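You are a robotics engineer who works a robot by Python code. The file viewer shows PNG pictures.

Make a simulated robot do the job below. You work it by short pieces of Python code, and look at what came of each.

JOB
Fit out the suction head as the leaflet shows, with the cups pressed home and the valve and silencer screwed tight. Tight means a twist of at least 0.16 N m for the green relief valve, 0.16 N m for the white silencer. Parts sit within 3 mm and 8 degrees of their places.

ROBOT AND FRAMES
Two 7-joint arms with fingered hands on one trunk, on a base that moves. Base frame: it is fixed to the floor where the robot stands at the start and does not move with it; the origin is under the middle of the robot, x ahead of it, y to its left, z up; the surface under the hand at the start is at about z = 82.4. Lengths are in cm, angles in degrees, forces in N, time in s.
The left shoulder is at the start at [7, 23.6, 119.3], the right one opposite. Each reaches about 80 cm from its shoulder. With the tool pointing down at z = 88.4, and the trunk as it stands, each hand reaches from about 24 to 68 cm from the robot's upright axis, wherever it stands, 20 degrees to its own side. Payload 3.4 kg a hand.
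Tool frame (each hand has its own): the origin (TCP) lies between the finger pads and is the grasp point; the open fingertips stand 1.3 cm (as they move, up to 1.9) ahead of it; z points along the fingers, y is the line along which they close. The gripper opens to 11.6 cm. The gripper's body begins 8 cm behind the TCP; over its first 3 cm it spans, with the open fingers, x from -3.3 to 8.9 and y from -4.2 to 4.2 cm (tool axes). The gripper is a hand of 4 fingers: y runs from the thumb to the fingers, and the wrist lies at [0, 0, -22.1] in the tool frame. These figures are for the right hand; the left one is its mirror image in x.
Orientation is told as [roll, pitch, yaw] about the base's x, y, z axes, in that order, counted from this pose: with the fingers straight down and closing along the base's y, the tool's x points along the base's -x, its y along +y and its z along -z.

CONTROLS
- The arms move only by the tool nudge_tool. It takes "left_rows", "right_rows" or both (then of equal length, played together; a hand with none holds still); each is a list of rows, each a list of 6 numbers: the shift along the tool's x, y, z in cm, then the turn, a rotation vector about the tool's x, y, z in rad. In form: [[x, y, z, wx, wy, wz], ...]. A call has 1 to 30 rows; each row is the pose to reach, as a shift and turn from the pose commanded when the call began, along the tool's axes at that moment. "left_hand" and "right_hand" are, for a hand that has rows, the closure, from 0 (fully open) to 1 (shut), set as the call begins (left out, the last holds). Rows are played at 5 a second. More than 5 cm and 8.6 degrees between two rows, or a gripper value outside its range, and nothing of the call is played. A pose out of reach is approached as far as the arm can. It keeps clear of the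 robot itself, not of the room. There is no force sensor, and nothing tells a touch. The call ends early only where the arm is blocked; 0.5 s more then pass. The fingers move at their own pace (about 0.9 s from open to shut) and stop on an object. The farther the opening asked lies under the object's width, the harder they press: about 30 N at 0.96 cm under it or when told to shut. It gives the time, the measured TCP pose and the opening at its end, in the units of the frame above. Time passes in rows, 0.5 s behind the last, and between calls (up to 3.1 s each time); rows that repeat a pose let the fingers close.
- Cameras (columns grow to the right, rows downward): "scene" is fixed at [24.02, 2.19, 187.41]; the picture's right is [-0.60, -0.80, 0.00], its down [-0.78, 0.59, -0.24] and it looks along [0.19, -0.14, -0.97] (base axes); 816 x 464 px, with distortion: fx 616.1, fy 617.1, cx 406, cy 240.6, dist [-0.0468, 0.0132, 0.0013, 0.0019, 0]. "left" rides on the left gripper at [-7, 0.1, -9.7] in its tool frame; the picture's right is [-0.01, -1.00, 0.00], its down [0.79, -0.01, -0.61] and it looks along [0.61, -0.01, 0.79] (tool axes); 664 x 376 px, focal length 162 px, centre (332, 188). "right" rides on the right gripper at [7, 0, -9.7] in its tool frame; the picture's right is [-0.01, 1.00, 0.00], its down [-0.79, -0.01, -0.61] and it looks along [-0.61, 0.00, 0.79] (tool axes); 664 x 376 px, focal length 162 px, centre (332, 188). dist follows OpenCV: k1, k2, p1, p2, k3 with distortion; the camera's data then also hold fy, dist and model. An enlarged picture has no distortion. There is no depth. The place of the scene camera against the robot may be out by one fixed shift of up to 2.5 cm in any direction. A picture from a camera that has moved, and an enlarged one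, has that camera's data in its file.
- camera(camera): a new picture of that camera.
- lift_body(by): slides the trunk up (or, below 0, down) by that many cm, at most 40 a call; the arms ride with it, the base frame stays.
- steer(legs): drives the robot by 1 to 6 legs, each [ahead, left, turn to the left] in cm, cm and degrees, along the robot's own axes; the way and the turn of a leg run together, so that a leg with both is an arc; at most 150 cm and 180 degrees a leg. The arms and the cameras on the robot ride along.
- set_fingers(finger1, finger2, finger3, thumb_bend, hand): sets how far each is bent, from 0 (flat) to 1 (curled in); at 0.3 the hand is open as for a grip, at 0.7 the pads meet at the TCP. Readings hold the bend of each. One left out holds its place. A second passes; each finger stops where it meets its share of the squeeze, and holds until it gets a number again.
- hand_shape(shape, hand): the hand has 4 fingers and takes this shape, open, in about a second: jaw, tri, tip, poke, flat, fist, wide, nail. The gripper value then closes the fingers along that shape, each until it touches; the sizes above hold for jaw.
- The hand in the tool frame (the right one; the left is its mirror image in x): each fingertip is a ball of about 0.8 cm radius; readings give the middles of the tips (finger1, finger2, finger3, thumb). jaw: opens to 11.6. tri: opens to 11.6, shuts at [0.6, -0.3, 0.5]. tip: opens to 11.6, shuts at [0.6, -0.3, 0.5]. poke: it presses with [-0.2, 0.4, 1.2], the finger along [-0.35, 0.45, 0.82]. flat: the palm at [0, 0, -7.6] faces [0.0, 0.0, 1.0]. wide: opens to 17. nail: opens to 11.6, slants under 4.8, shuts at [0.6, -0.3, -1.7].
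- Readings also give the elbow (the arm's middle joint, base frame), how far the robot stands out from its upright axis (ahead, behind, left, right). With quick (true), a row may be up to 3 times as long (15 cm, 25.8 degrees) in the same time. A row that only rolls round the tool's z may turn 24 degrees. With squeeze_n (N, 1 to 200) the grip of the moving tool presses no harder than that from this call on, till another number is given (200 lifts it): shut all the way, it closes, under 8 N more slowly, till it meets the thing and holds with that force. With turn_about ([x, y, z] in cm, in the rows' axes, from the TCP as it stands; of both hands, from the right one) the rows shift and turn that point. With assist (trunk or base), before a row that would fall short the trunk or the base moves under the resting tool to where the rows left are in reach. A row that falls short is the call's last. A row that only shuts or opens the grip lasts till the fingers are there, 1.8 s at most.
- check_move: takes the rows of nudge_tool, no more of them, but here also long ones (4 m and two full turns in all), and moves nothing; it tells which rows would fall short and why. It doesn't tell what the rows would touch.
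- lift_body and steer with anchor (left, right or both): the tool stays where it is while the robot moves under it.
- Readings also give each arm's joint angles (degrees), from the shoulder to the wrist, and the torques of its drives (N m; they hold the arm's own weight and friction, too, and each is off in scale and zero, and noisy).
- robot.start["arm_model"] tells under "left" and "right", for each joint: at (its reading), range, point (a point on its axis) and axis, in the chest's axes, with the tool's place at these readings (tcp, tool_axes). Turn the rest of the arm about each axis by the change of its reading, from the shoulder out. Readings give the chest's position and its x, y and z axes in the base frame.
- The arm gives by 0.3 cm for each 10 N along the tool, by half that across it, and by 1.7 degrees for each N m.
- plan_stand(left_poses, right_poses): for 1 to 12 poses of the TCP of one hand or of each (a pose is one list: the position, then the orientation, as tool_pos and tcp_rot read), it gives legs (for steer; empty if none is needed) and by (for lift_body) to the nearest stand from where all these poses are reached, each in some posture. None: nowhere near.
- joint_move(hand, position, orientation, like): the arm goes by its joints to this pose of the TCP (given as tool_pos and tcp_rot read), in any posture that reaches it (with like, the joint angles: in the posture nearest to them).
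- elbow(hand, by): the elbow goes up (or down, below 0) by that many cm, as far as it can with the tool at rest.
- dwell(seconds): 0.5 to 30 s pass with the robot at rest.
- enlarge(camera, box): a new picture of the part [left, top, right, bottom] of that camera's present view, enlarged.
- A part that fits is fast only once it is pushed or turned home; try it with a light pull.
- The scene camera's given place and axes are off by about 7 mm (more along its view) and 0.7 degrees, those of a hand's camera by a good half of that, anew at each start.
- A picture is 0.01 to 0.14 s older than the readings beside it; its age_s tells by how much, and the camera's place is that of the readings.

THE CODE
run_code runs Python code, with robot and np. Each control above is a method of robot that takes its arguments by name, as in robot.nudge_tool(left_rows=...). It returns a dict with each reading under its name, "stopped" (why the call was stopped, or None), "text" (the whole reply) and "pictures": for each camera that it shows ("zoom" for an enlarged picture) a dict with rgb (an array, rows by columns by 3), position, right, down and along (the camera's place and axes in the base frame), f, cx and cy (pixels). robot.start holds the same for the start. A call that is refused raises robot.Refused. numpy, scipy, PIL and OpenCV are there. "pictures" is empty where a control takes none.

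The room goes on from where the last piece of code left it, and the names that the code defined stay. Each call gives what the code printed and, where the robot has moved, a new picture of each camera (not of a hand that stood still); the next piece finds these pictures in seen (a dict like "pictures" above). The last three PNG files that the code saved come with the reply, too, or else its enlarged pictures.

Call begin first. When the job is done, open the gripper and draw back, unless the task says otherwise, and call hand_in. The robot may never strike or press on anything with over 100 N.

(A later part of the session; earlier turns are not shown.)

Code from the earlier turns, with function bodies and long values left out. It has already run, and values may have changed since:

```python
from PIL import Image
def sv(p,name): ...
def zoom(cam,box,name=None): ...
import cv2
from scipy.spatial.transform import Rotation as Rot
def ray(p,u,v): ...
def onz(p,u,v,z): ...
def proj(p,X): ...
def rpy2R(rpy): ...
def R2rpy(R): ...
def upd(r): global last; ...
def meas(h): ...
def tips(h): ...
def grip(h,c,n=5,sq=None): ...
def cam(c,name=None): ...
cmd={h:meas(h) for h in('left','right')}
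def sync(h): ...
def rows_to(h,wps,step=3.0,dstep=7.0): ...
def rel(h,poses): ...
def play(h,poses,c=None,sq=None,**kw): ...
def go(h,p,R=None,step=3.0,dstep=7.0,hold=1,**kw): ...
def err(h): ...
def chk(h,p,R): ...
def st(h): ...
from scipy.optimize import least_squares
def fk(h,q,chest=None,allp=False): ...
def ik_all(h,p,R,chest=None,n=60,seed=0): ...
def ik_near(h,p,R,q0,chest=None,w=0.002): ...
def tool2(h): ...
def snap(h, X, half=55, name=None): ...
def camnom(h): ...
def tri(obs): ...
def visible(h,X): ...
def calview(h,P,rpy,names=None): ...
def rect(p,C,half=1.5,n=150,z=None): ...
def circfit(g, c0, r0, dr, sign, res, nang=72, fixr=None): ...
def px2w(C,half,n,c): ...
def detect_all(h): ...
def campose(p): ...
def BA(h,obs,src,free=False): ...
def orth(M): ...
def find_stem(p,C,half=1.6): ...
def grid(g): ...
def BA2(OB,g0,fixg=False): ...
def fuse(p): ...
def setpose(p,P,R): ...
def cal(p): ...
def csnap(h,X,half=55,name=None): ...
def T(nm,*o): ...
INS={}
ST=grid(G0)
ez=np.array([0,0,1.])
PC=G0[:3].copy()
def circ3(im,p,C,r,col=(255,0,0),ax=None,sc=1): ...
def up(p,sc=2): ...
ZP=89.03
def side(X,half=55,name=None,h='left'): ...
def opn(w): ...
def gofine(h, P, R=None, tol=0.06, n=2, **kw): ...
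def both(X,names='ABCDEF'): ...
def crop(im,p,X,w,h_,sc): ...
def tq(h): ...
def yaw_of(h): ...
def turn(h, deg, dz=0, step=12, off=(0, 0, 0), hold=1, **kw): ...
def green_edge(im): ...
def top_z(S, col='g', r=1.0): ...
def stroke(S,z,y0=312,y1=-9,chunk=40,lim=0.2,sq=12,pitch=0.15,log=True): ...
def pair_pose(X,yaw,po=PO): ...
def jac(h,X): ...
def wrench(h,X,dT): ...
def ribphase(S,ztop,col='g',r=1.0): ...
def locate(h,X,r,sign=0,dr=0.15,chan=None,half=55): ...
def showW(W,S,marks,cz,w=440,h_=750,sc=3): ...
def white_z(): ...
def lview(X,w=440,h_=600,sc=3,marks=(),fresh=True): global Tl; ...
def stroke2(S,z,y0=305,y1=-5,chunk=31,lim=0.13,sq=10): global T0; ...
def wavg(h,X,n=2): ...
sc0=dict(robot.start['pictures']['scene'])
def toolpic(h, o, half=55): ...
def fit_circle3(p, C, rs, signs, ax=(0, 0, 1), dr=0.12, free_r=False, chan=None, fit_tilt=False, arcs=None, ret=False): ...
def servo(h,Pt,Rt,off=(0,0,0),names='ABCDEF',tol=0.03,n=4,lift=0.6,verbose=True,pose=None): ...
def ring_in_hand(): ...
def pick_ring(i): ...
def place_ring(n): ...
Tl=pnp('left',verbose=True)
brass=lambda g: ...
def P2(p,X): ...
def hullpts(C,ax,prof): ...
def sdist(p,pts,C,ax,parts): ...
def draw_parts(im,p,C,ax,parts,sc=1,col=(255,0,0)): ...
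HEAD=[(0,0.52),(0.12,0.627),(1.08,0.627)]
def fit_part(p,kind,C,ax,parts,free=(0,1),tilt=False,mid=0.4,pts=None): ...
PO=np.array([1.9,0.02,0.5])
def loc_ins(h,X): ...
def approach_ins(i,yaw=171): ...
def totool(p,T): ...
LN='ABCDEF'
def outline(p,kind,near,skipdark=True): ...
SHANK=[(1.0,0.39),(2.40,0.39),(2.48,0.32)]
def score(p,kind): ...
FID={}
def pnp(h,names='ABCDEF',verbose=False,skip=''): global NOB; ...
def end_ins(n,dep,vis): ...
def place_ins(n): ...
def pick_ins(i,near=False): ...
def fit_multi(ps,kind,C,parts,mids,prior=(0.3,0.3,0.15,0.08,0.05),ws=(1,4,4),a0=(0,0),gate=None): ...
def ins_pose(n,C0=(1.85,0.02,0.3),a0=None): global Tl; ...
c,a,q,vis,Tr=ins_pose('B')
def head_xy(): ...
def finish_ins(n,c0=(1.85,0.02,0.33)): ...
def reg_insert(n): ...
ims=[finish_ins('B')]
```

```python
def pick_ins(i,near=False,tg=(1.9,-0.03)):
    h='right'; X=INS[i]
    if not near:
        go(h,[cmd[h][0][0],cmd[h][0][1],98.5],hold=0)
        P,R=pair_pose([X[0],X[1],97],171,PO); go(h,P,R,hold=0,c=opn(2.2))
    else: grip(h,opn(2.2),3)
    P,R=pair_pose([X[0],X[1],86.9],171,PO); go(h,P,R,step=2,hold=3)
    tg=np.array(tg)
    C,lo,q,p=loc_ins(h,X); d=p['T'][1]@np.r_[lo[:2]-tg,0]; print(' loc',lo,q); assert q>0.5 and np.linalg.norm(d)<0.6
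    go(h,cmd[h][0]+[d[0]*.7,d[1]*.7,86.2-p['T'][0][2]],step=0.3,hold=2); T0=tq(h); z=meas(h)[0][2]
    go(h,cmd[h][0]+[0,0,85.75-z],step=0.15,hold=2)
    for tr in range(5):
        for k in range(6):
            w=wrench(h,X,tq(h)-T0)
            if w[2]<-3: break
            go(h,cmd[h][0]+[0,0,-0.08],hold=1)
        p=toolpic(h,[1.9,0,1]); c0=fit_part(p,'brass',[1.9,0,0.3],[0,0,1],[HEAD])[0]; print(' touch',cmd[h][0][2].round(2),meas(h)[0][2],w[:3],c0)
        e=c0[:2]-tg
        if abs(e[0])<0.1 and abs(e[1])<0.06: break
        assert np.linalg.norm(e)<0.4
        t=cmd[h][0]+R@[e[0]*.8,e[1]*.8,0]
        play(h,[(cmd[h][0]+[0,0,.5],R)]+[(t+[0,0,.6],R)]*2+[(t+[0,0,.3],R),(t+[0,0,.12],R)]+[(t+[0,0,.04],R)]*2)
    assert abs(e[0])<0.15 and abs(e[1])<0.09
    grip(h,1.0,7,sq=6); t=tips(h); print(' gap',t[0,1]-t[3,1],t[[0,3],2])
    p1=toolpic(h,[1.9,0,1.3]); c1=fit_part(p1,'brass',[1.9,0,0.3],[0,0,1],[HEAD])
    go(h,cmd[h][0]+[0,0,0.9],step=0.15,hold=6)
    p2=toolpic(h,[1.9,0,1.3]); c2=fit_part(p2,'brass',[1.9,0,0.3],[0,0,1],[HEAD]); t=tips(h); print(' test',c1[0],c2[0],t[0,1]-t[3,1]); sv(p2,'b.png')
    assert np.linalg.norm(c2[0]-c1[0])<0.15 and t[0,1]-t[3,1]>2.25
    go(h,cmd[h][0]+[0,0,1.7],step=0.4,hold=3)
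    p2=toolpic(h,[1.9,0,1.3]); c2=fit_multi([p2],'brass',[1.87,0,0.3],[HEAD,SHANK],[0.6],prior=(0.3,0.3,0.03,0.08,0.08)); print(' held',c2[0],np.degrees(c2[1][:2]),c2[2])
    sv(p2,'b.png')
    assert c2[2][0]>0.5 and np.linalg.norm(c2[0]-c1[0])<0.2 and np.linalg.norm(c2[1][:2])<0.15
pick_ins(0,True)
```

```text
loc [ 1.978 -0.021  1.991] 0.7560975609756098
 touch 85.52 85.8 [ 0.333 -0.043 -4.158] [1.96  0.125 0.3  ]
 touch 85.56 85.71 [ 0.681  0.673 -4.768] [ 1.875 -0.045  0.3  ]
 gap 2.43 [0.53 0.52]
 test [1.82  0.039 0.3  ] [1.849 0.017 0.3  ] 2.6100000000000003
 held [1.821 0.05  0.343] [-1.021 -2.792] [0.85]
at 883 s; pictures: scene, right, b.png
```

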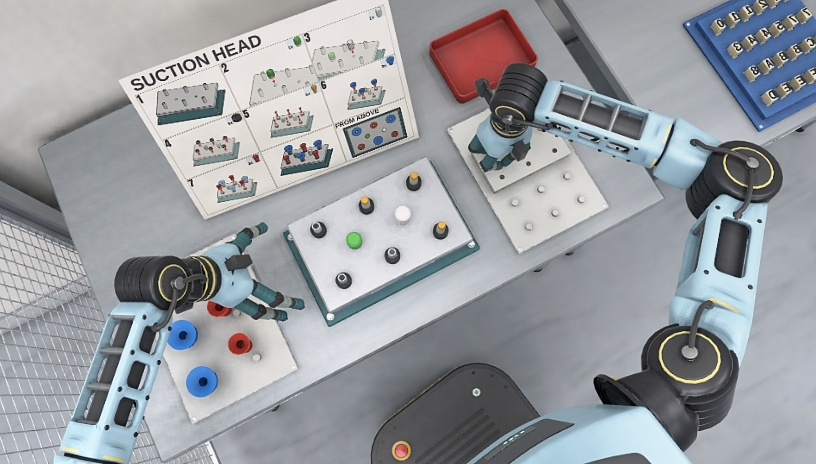

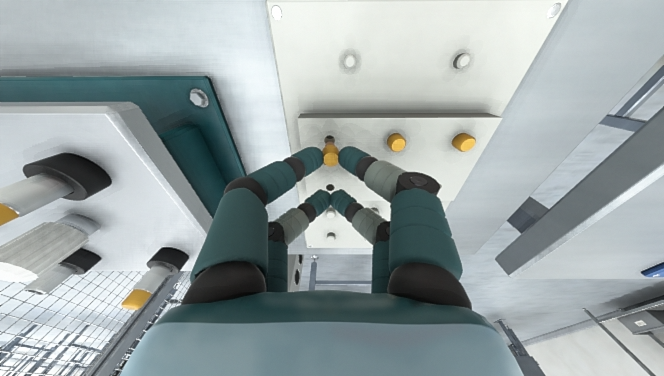

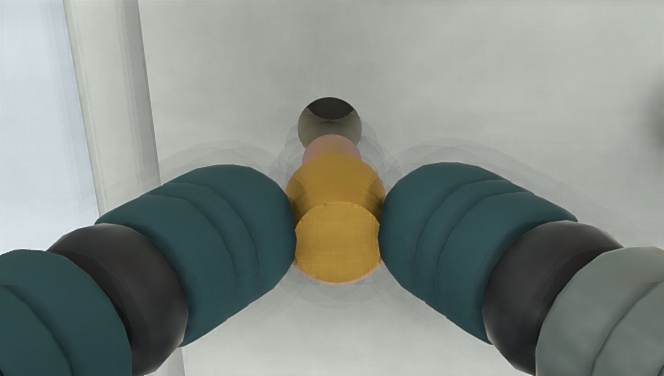

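```python
ims=[place_ins('E')]
Image.fromarray(np.vstack(ims)).save('a.png')
go('left',[52.3,14,97],[0,28,81],hold=1)
pick_ins(1)
```

```text
pose [ 1.832 -0.001  0.323] [-1.999 -1.161] [0.84, 0.94] [ 1.746 -0.051  2.801]
  servo 0 [-0.014 -0.07  -0.088] [-0.  -0.1 -0.1]
  servo 1 [-0.02  -0.009 -0.059] [-0.  -0.  -0.1]
['D', "F'"]
 in [ 1.847 -0.003  0.3  ] [ 1.842 -0.003  0.3  ] [ 0.014 -0.017 -0.474] [-0.01   0.084 -0.986 -0.001]
 down [ 0.447 -0.35   0.235  0.055]
pnp right ['D', "F'"] [-0.034 -0.063  0.006] [-0.014  0.006  0.009] res 0.1
pnp left ['A', "B'", "C'", "F'"] [ 0.055 -0.066 -0.022] [ 0.075 -0.062  0.011] res 0.5
 insert E offset [ 0.014 -0.071  0.004] 0.94 [271, 115]
 loc [ 1.95  -0.156  2.021] 0.803076923076923
 touch 85.67 85.85 [ 0.697  0.271 -3.26 ] [1.976 0.035 0.3  ]
 touch 85.63 85.81 [ 0.574  0.633 -3.748] [ 1.925 -0.063  0.3  ]
 gap 2.3600000000000003 [0.36 0.46]
 test [1.851 0.041 0.3  ] [1.884 0.052 0.3  ] 2.3600000000000003
 held [1.903 0.079 0.293] [-1.793 -1.332] [1.0]
at 916 s; pictures: scene, right, left, a.png, b.png
```

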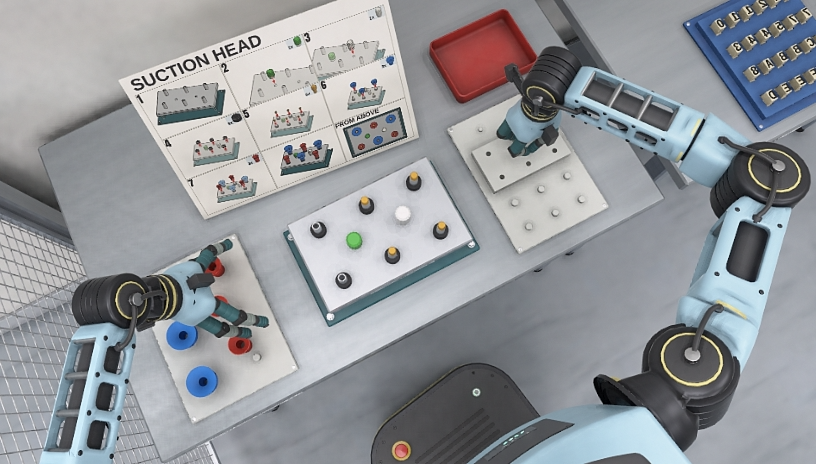

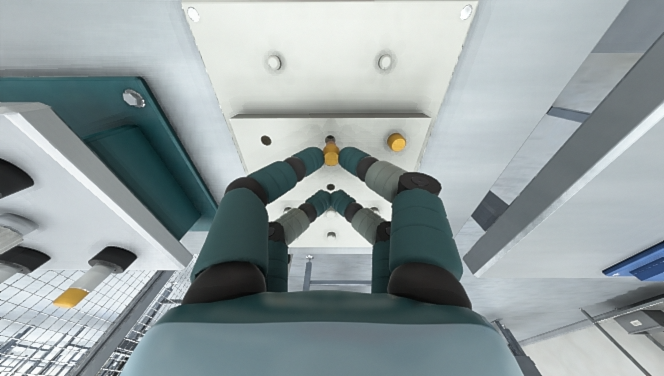

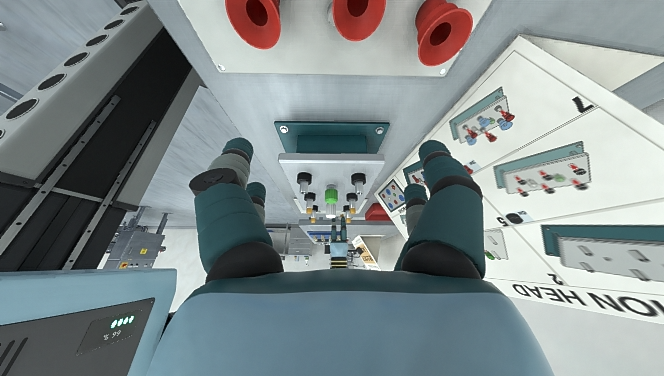

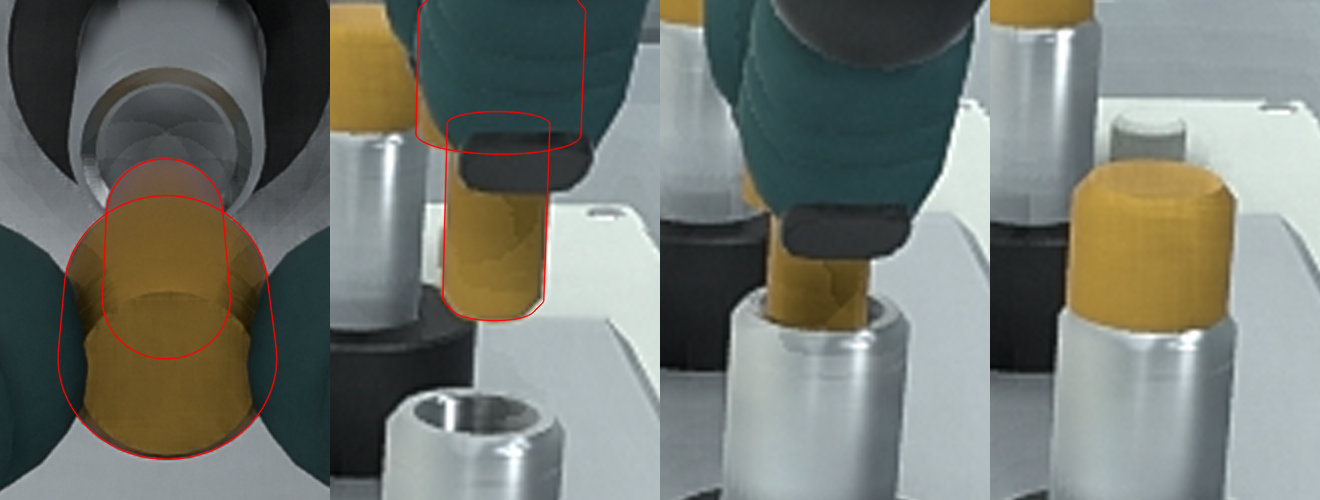

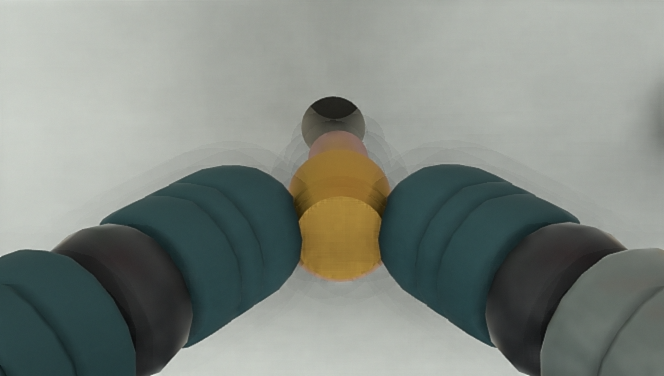

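```python
ims=[place_ins('A')]
Image.fromarray(np.vstack(ims)).save('a.png')
pick_ins(2)
```

```text
pose [1.948 0.061 0.31 ] [-1.988 -1.286] [0.76, 0.99] [1.862 0.005 2.788]
  servo 0 [-0.057  0.107 -0.056] [ 0.  -0.  -0.1]
  servo 1 [ 0.089 -0.049 -0.055] [ 0.1 -0.1 -0.1]
  servo 2 [-0.031  0.004 -0.024] [-0.  -0.1 -0.1]
["B'", "C'", 'D', "F'"]
 in [1.949 0.085 0.3  ] [1.933 0.103 0.3  ] [ 0.04   0.001 -0.391] [-0.168  0.56   0.42  -0.029]
 down [ 0.345 -0.3   -0.116  0.044]
pnp right ["B'", "C'", 'D', "F'"] [-0.043 -0.044  0.085] [-0.014  0.006 -0.003] res 0.4
pnp left ["B'", "C'", 'D', "E'", "F'"] [ 0.013 -0.043  0.028] [0.044 0.004 0.042] res 0.4
 insert A offset [ 0.05  -0.042 -0.016] 0.94 [277, 114]
 loc [2.046 0.136 1.928] 0.8532110091743119
 touch 85.5 85.79 [-0.607  1.817 -4.591] [ 1.854 -0.06   0.3  ]
 gap 2.4699999999999998 [0.46 0.47]
 test [1.832 0.005 0.3  ] [ 1.878 -0.017  0.3  ] 2.52
 held [1.889 0.02  0.29 ] [-1.862 -2.982] [1.0]
at 952 s; pictures: scene, right, a.png, b.png
```

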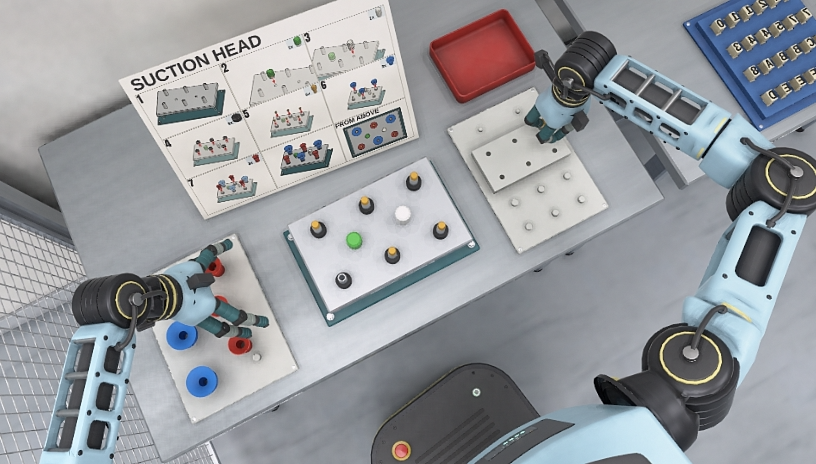

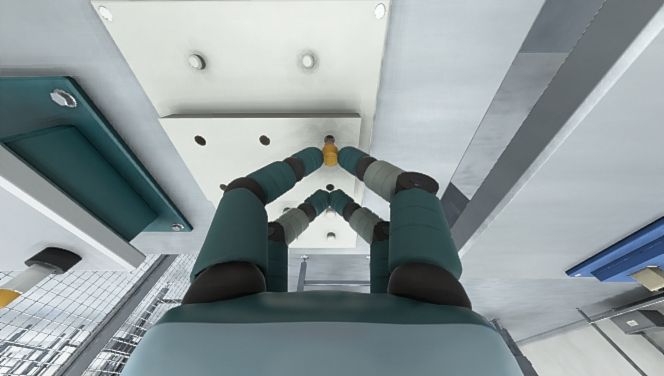

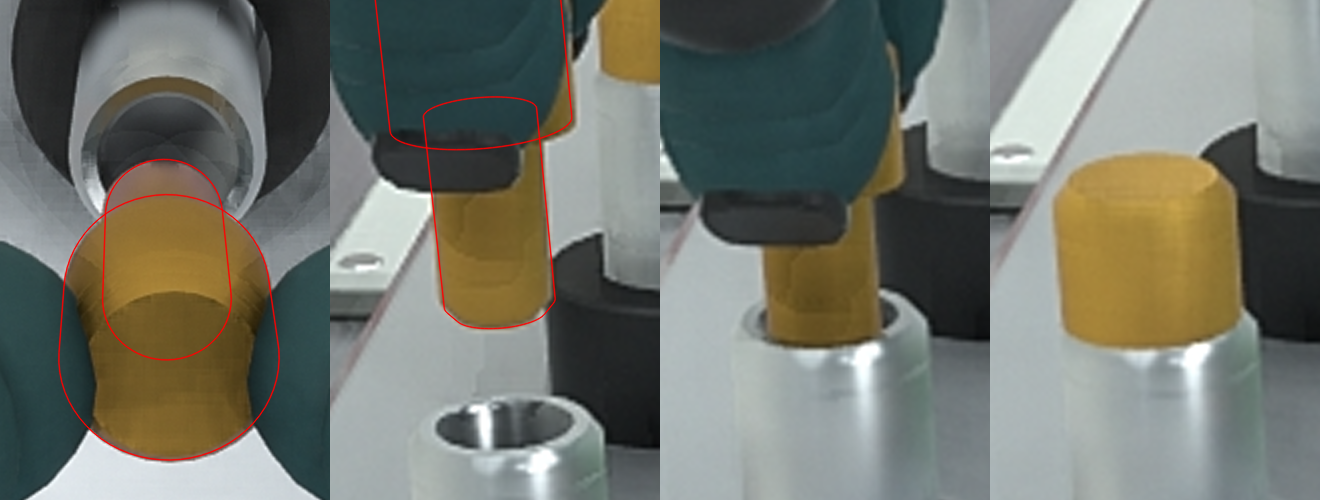

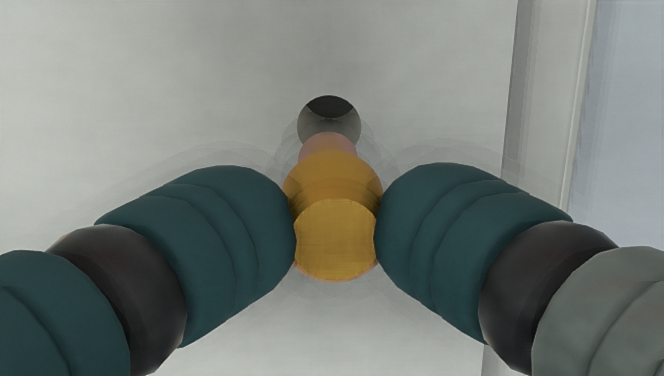

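```python
ims=[place_ins('D')]
Image.fromarray(np.vstack(ims)).save('a.png')
go('right',[cmd['right'][0][0],cmd['right'][0][1],100],hold=0)
go('right',[44,-34,100],hold=1)
CB=[np.array([62.6,25.2,87]),np.array([54.3,26.5,87]),np.array([45.9,27.9,87])]
CR=[np.array([61.0,16.3,87]),np.array([54.5,19.0,87]),np.array([47.2,19.6,87])]
go('left',[53,12,97],[0,40,81],hold=3)
go('left',[50,16,99],[0,0,81],hold=0)
CV=[]
for P,rpy in[([53,22,97],[0,0,81]),([53,22,97],[0,0,171]),([53,22,97],[0,0,-9]),([52,22,97],[0,0,-99])]:
    t=chk('left',P,rpy)
    if not t.startswith('every'): print(P,rpy,t[:200]); rpy=[0,0,160]
    if rpy[2]==-9: go('left',P,[0,0,81],hold=0)
    go('left',P,rpy,hold=4); st('left')
    CV.append(csnap('left',[54,22.5,86],130))
Image.fromarray(np.vstack([np.hstack([q['rgb'] for q in CV[:2]]),np.hstack([q['rgb'] for q in CV[2:]])])).save('c.png')
```

```text
pose [1.917 0.044 0.34 ] [-1.915 -4.526] [0.86, 0.85] [ 1.834 -0.152  2.81 ]
  servo 0 [ 0.028  0.054 -0.043] [-0.  -0.  -0.1]
  servo 1 [-0.038 -0.118 -0.046] [-0.  -0.  -0.1]
  servo 2 [-0.002  0.031  0.045] [ 0.  -0.1 -0.1]
["E'", "F'"]
 in [1.936 0.014 0.3  ] [1.934 0.015 0.3  ] [-0.097 -0.024 -0.454] [ 0.005 -0.101 -0.295  0.012]
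 down [-0.035 -0.421  0.179  0.028]
pnp right ["E'", "F'"] [-0.025 -0.106  0.035] [-0.014  0.002 -0.022] res 0.4
pnp left ["A'", "B'", "C'", "E'", "F'"] [ 0.034 -0.04   0.034] [-0.025 -0.009  0.025] res 0.3
 insert D offset [-0.013 -0.08  -0.016] 0.92 [277, 112]
left 980.8 [52.73, 22.2, 97.09] [-0.1, 0.1, 81.3] w 11.58 err [-0.27  0.2   0.09] [-0.114 -0.083  0.3  ] J [106.0, 42.6, -113.9, 88.5, -77.7, 77.4, 33.3]
left 984.3 [52.9, 22.18, 97.13] [-0.1, 0.0, 171.3] w 11.58 err [-0.1   0.18  0.13] [ 0.099 -0.015  0.3  ] J [111.4, 40.1, -121.2, 88.0, -72.7, 74.1, 122.3]
left 991.2 [52.82, 22.2, 97.06] [-0.1, 0.0, -8.6] w 11.58 err [-0.18  0.2   0.06] [-0.099  0.015  0.4  ] J [104.6, 42.9, -111.1, 88.1, -79.0, 79.3, -56.4]
left 994.6 [51.86, 22.12, 97.09] [0.1, 0.0, -98.9] w 11.58 err [-0.14  0.12  0.09] [-0.016 -0.099  0.1  ] J [100.5, 45.5, -105.6, 91.2, -83.0, 81.6, -144.7]
at 995 s; pictures: scene, right, left, b.png, a.png, c.png
```

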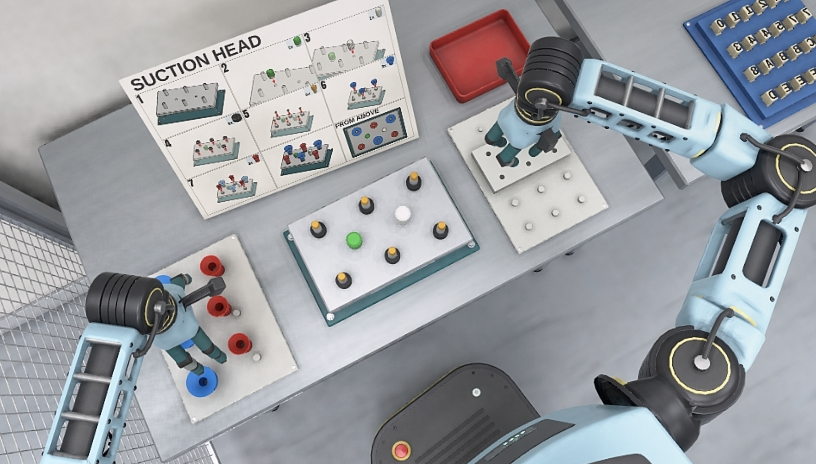

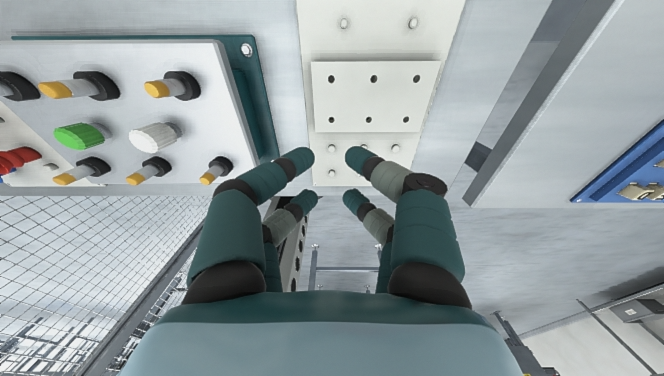

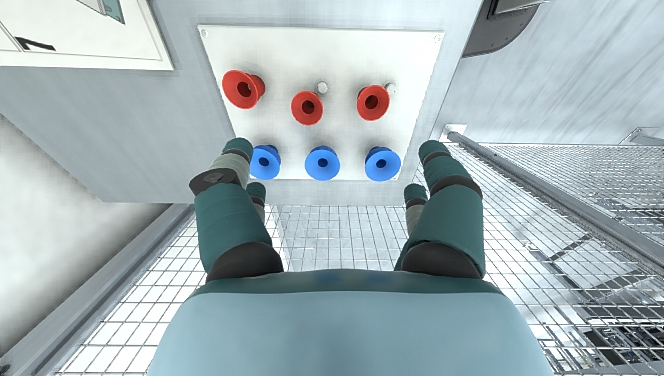

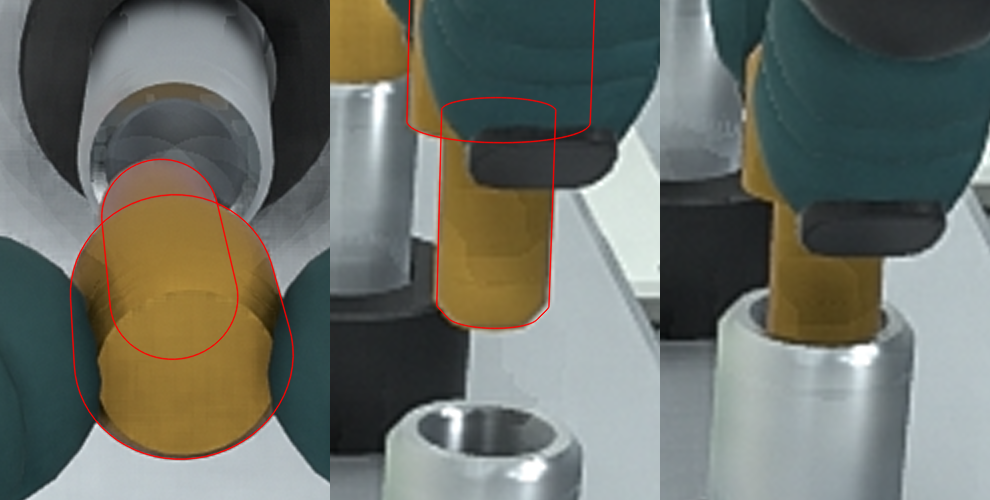

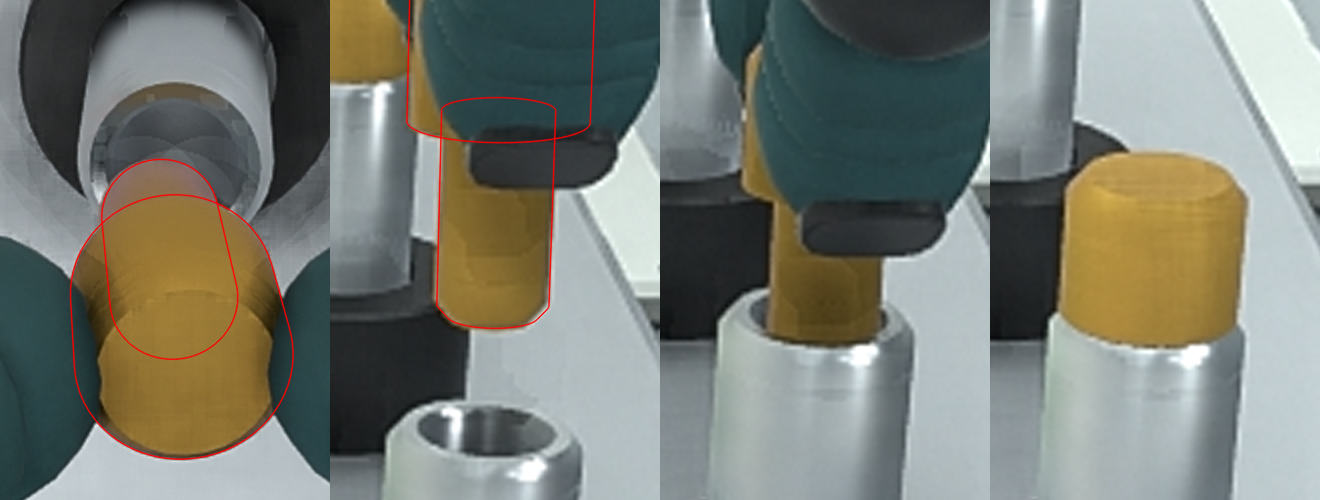

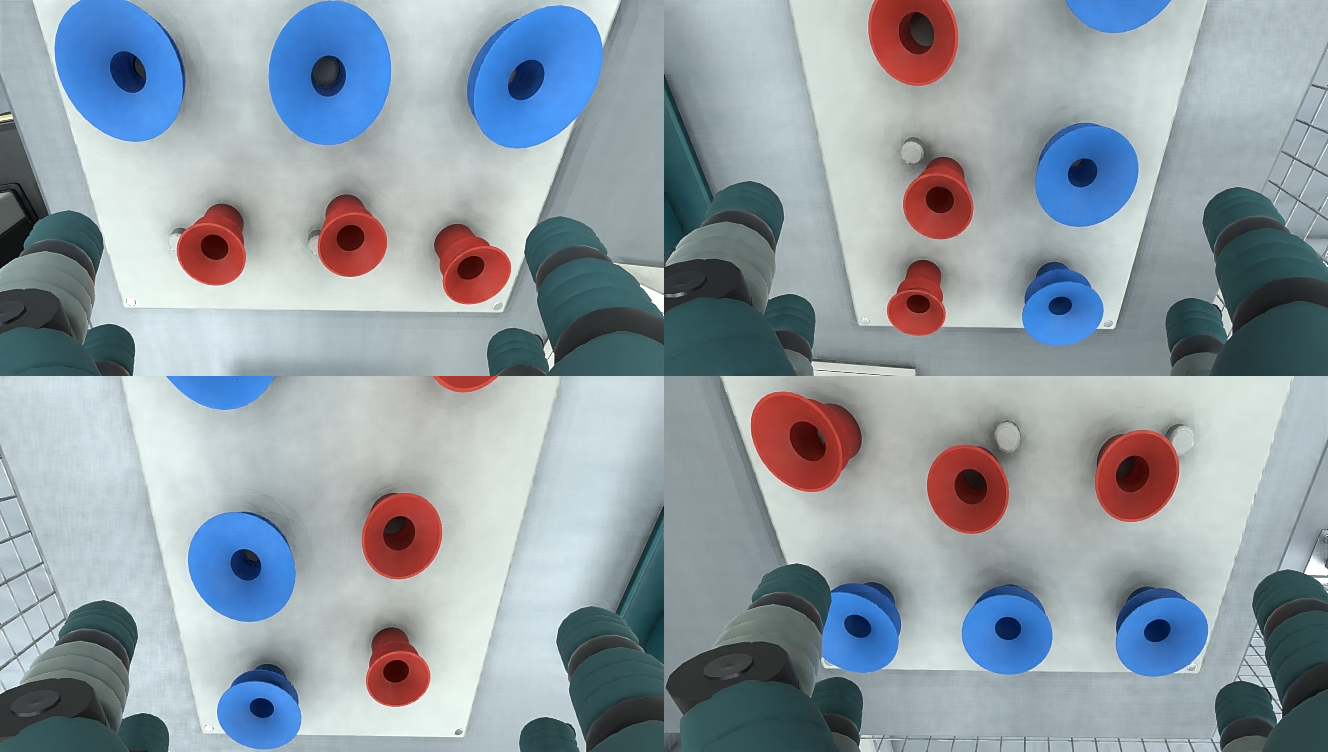

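```python
def TC(nm,*o):
    ob=[(CV[k],u-664*(k%2),v-376*(k//2)) for (k,u,v) in o]; X=tri(ob); print(nm,X,[round(np.linalg.norm(proj(p,X)-[u,v]),1) for p,u,v in ob]); return X
CB=[TC('b far',(0,538,77),(1,1062,313),(3,855,629)),TC('b mid',(0,330,75),(1,1088,177),(2,241,568),(3,1007,634)),TC('b near',(0,118,70),(2,259,715),(3,1162,636))]
CR=[TC('r far',(0,476,275),(1,916,312),(3,798,443)),TC('r mid',(0,352,246),(1,938,206),(2,402,536),(3,968,490)),TC('r near',(0,211,256),(2,398,680),(3,1137,476))]
print(chk('left',[53,17,95],[0,35,-99])[:100])
go('left',[52.5,16,95],[0,35,-99],hold=4); st('left')
def vrect(p,C,w=3.2,z0=82,z1=88.5,res=0.01):
    d=np.array(C)-p['position']; d[2]=0; d/=np.linalg.norm(d); t=np.cross(d,ez)
    a=np.arange(-w,w,res); z=np.arange(z1,z0,-res)
    X=np.array([C[0],C[1],0])+a[None,:,None]*t+z[:,None,None]*ez; uv=P2(p,X)
    im=cv2.remap(p['rgb'],uv[...,0].astype('f4'),uv[...,1].astype('f4'),cv2.INTER_CUBIC)
    for zz in np.arange(np.ceil(z0),z1): cv2.line(im,(0,int((z1-zz)/res)),(40,int((z1-zz)/res)),(255,255,0)); cv2.putText(im,str(int(zz)),(42,int((z1-zz)/res)+4),0,0.4,(255,255,0))
    for x in(-2,-1,0,1,2): cv2.line(im,(int((w+x)/res),im.shape[0]-30),(int((w+x)/res),im.shape[0]),(255,255,0))
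    return im
pb=csnap('left',CB[1]-[0,0,2],55); pr_=csnap('left',CR[0]-[0,0,2],55)
print(pb['position'])
Image.fromarray(np.hstack([vrect(pb,CB[1],z0=81.5,z1=89),vrect(pr_,CR[0],z0=81.5,z1=89)])).save('a.png')
```

```text
b far [62.881 25.554 86.477] [np.float64(1.9), np.float64(1.8), np.float64(3.2)]
b mid [54.218 26.92  86.756] [np.float64(0.7), np.float64(1.7), np.float64(0.8), np.float64(1.3)]
b near [45.567 28.271 86.656] [np.float64(0.5), np.float64(0.3), np.float64(0.6)]
r far [61.269 16.504 86.947] [np.float64(0.6), np.float64(0.5), np.float64(0.1)]
r mid [54.611 19.261 87.009] [np.float64(0.5), np.float64(0.4), np.float64(0.4), np.float64(0.2)]
r near [47.182 19.761 87.113] [np.float64(0.2), np.float64(1.0), np.float64(1.1)]
every row is in reach
left fingertips at the last pose, as now bent (base frame): [[59.2, 14.9, 93.7
left 997.0 [52.31, 16.11, 95.21] [-0.2, 34.9, -99.1] w 11.58 err [-0.19  0.11  0.21] [-0.073  0.178  0.015] J [100.7, 13.3, -116.9, 80.2, -95.1, 96.7, -124.8]
[50.914  4.897 99.588]
at 997 s; pictures: scene, left, a.png
```

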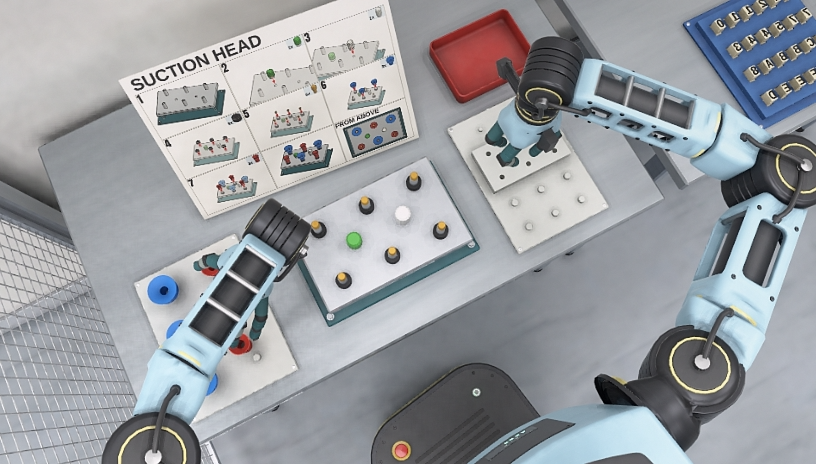

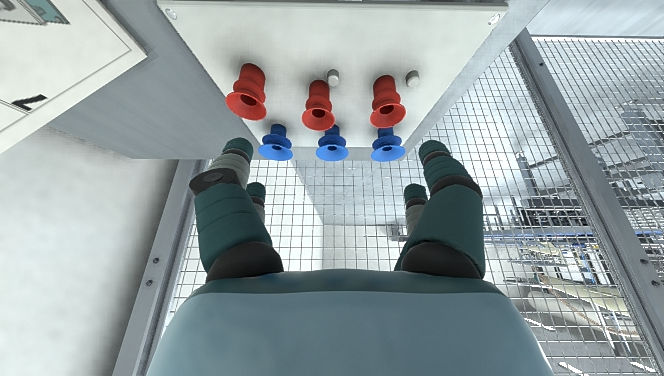

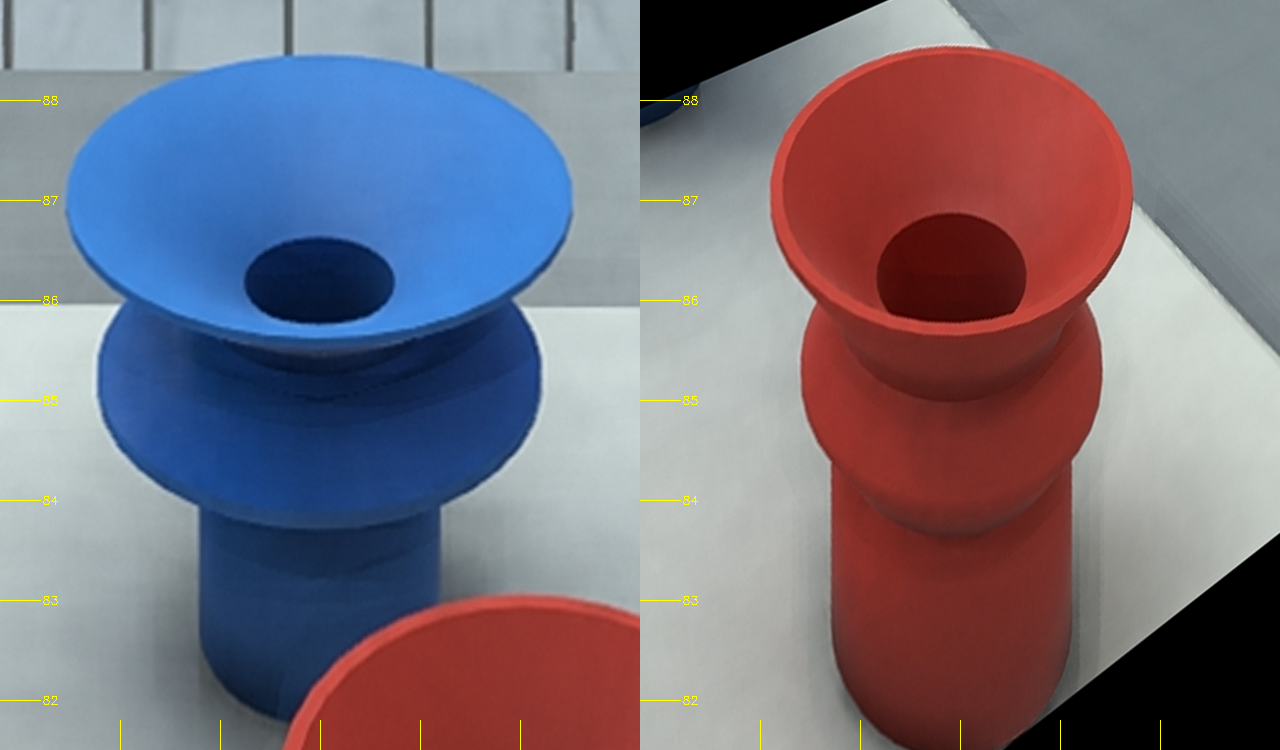

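```python
for uv in[(540,270),(570,255),(277,410),(175,443)]: print(onz(sc0,*uv,0),onz(sc0,*uv,75))
go('left',[50,16,103],[0,0,-99],hold=0); go('left',[48,16,103],[0,0,-9],hold=1)
def reach(h,X,rpy,base):
    x,y,a=base; Rz=Rot.from_euler('z',a,degrees=True).as_matrix(); ch=(np.array([x,y,119.3]),Rz)
    q,e=ik_near(h,np.array(X,float),rpy2R(rpy),[100,20,-100,80,-80,85,0],ch); return q.round(0),round(e,2)
for base in[(0.15,-0.3,-9),(0.5,-8,-9),(0,-9,-14)]:
    print(base)
    for nm,X in[('C',ST['C']+[0,0,2]),('Ch',ST['C']+[0,0,8]),('F',ST['F']+[0,0,2]),('D',ST['D']+[0,0,2]),('bf',CB[0]),('bn',CB[2]),('rf',CR[0])]: print('  ',nm,*reach('left',X,[0,0,-9],base))
z=zoom('scene',[330,230,630,400])
```

```text
[ 28.788 -52.657   0.   ] [ 27.28  -30.708  75.   ]
[ 26.775 -63.203   0.   ] [ 26.073 -37.033  75.   ]
[43.265 36.149  0.   ] [35.963 22.559 75.   ]
[53.52  65.621  0.   ] [42.114 40.236 75.   ]
(0.15, -0.3, -9)
   C [ 87. -23. -90.  25. -92.  87. -42.] 0.67
   Ch [ 94. -23. -90.  25. -87.  92. -42.] 0.69
   F [  94.   -7. -100.   68.  -82.   82.  -15.] 0.0
   D [  97.   29. -103.  101.  -86.   80.  -19.] 0.0
   bf [  85.   42. -104.   57.  -83.   74.  -76.] 0.0
   bn [  93.   77. -112.  112.  -97.   72.  -54.] 0.0
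   rf [  87.   36. -105.   64.  -85.   74.  -62.] 0.0
(0.5, -8, -9)
   C [  93.    0. -101.   59.  -82.   82.  -32.] 0.0
   Ch [ 98.   1. -97.  59. -79.  88. -32.] 0.0
   F [  96.   10. -101.   90.  -84.   80.  -11.] 0.0
   D [  99.   45. -105.  112.  -87.   80.  -24.] 0.0
   bf [  85.   48. -104.   53.  -82.   74.  -86.] 0.0
   bn [  91.   87. -110.  108.  -96.   72.  -68.] 0.0
   rf [  87.   45. -106.   67.  -84.   73.  -69.] 0.0
(0, -9, -14)
   C [  94.   11. -101.   70.  -83.   82.  -27.] 0.0
   Ch [ 99.  12. -98.  70. -79.  88. -28.] 0.0
   F [  97.   19. -102.   97.  -85.   80.   -8.] 0.0
   D [ 100.   55. -106.  117.  -89.   80.  -24.] 0.0
   bf [  85.   58. -105.   58.  -82.   73.  -86.] 0.0
   bn [  89.   96. -108.  109.  -96.   72.  -71.] 0.0
   rf [  89.   55. -107.   72.  -85.   72.  -69.] 0.0
at 1002 s; pictures: scene, left, 2018_zoom.png
```

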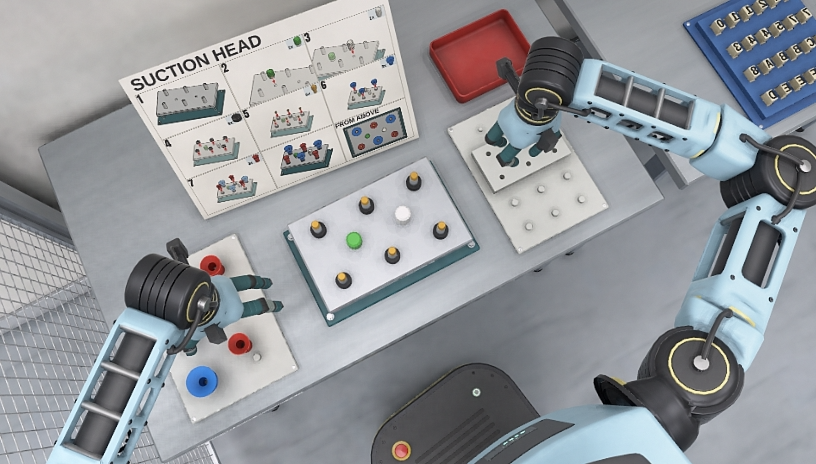

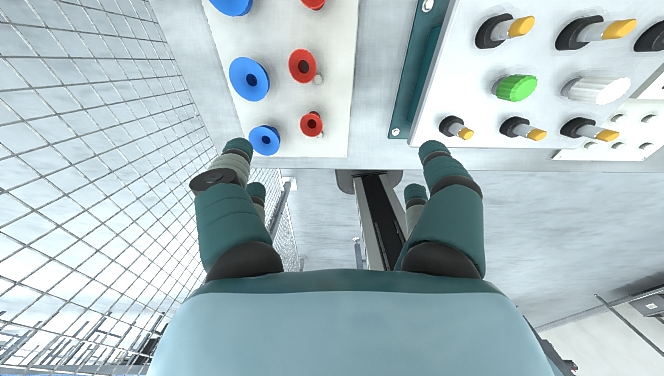

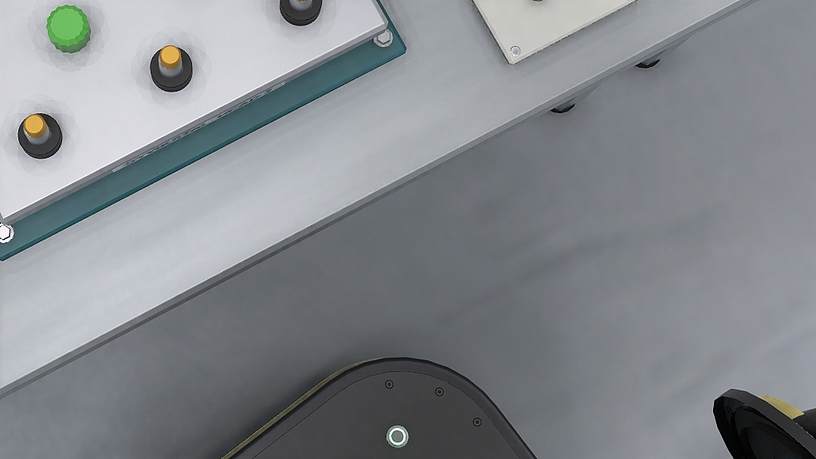

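```python
go('right',[44,-30,103],hold=1)
before={h:meas(h) for h in cmd}; errb={h:err(h) for h in cmd}
r=upd(robot.steer(legs=[[0,0,-9],[2.5,-7,0]])); print(r['text'])
for h in cmd:
    P,R=meas(h); cmd[h]=(P-errb[h][0],rpy2R([0,0,R2rpy(R)[2]]))
```

```text
t: 1005.6
left_tool_pos: [51.17, 1.01, 103.16]
left_tcp_rot: [0.1, 0.0, -17.8]
left_width: 11.58
left_shape: jaw
left_bend: [0.3, 0.3, 0.3, 0.3]
left_fingertips: [[-1.92, 6.59, 0.53], [1.92, 6.55, 0.53], [1.94, -6.64, 0.56], [-1.89, -6.6, 0.47]]
left_joint angles: [111.2, 41.5, -106.8, 100.2, -75.1, 84.9, -43.1]
left_joint torques: [8.09, -1.44, 5.06, -1.92, 0.09, -0.13, 0.25]
left_elbow: [35.15, 27.58, 127.46]
right_tool_pos: [40.09, -44.0, 102.87]
right_tcp_rot: [-0.2, -0.2, 162.1]
right_width: 2.01
right_shape: jaw
right_bend: [0.63, 0.63, 0.63, 0.63]
right_fingertips: [[1.99, 1.81, 0.51], [-1.83, 1.84, 0.48], [-1.84, -1.81, 0.54], [1.91, -1.75, 0.46]]
right_joint angles: [77.1, 67.4, -65.8, 110.9, -90.3, 103.1, -38.6]
right_joint torques: [13.19, 1.1, 4.79, 0.82, 0.09, 0.04, 0.08]
right_elbow: [13.79, -57.79, 118.09]
trunk travel left (down, up): [-70.7, 23.3]
robot x, y, heading: [1.71, -7.24, -8.9]
stands out: [57.4, 26.3, 46.7, 55.0]
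chest position: [1.76, -7.76, 120.04]
chest axes: [[0.9879, -0.1553, -0.003], [0.1553, 0.9879, 0.0009], [0.0028, -0.0014, 1.0]]
at 1006 s; pictures: scene, right, left
```

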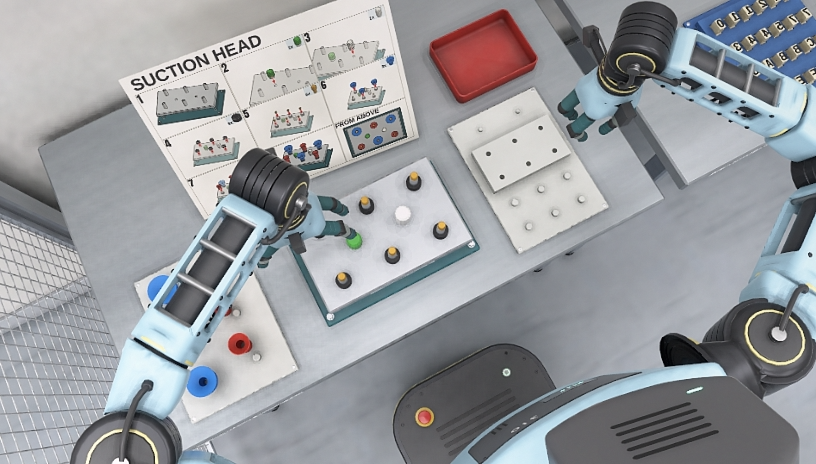

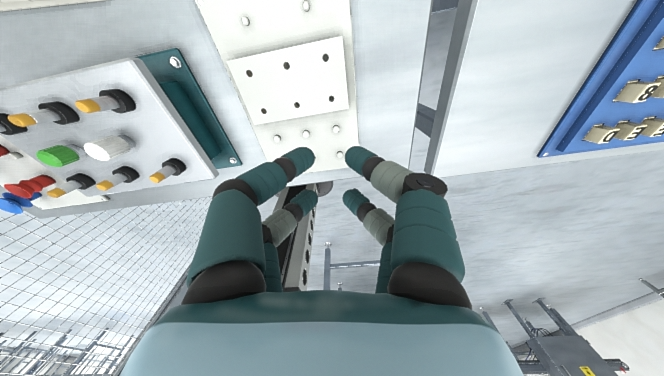

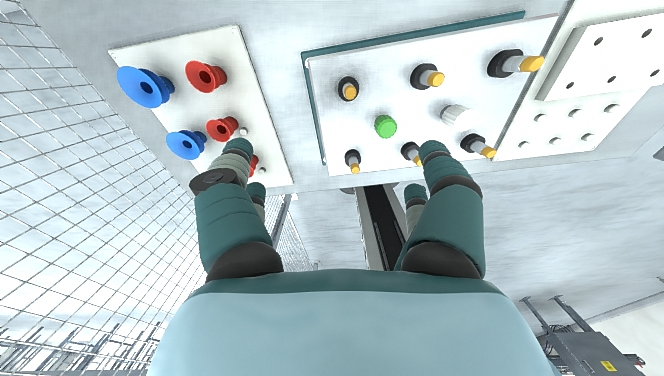

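```python
go('right',[44,-36,102],[0,0,81],c=0.0,hold=0)
print(chk('right',[44.8,-33,97],[0,-28,81])[:60])
go('right',[44.8,-33,97],[0,-28,81],hold=3); st('right')
def pnp_shift(h):
    p=snap(h,PC,55); P0_,R0_=fuse(p); P,R=pnp(h); print(h,NOB,P-P0_,np.degrees(Rot.from_matrix(R@R0_.T).as_rotvec()))
pnp_shift('right')
for P,yaw in[([49,-8,101],-9),([48,-12,101],40),([48,-10,101],-60)]:
    go('left',P,[0,0,yaw],hold=4); pnp_shift('left'); st('left')
pnp_shift('right')
Tr=pnp('right'); pr=setpose(snap('right',PC,55),*Tr); im=up(pr)
for n in FID: draw_parts(im,pr,FID[n][0],[0,0,-1],[HEAD],2); circ3(im,pr,[*ST[n][:2],ZP+1.4],1.3,sc=2)
Image.fromarray(im[::-1,::-1]).save('a.png')
```

```text
every row is in reach
right fingertips at the last pose, as 
right 1010.0 [44.55, -33.2, 96.82] [0.2, -28.1, 81.0] w 11.44 err [-0.25 -0.2  -0.18] [0.126 0.159 0.094] J [60.3, 60.4, -59.9, 104.5, -81.2, 79.1, 38.7]
right ["B'", "C'", "E'", "F'"] [ 0.072 -0.014  0.008] [-0.072  0.014 -0.014]
left ["A'", "C'", "D'", "E'", "F'"] [-0.021  0.043 -0.002] [ 0.046 -0.049  0.054]
left 1011.7 [48.87, -7.85, 100.95] [0.0, 0.1, -9.1] w 11.58 err [-0.13  0.15 -0.05] [ 0.016  0.099 -0.1  ] J [107.5, 26.6, -105.5, 95.8, -75.2, 81.3, -24.1]
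left ["C'", "D'", "E'", "F'"] [-0.032  0.031 -0.005] [ 0.011 -0.002  0.009]
left 1014.1 [47.89, -11.95, 100.96] [0.2, -0.2, 40.0] w 11.58 err [-0.11  0.05 -0.04] [ 0.282 -0.025  0.   ] J [109.8, 18.3, -108.1, 91.3, -71.3, 78.6, 27.1]
left ["A'", "B'", "D'", "E'", "F'"] [0.011 0.074 0.001] [-0.042 -0.003 -0.01 ]
left 1018.0 [47.76, -9.95, 101.12] [0.3, 0.1, -60.0] w 11.58 err [-0.24  0.05  0.12] [ 0.237 -0.21  -0.   ] J [104.5, 23.8, -101.5, 95.2, -77.6, 83.4, -71.6]
right ["B'", "C'", "E'", "F'"] [-0.02   0.034  0.018] [-0.037  0.032  0.031]
at 1018 s; pictures: scene, right, left, a.png
```

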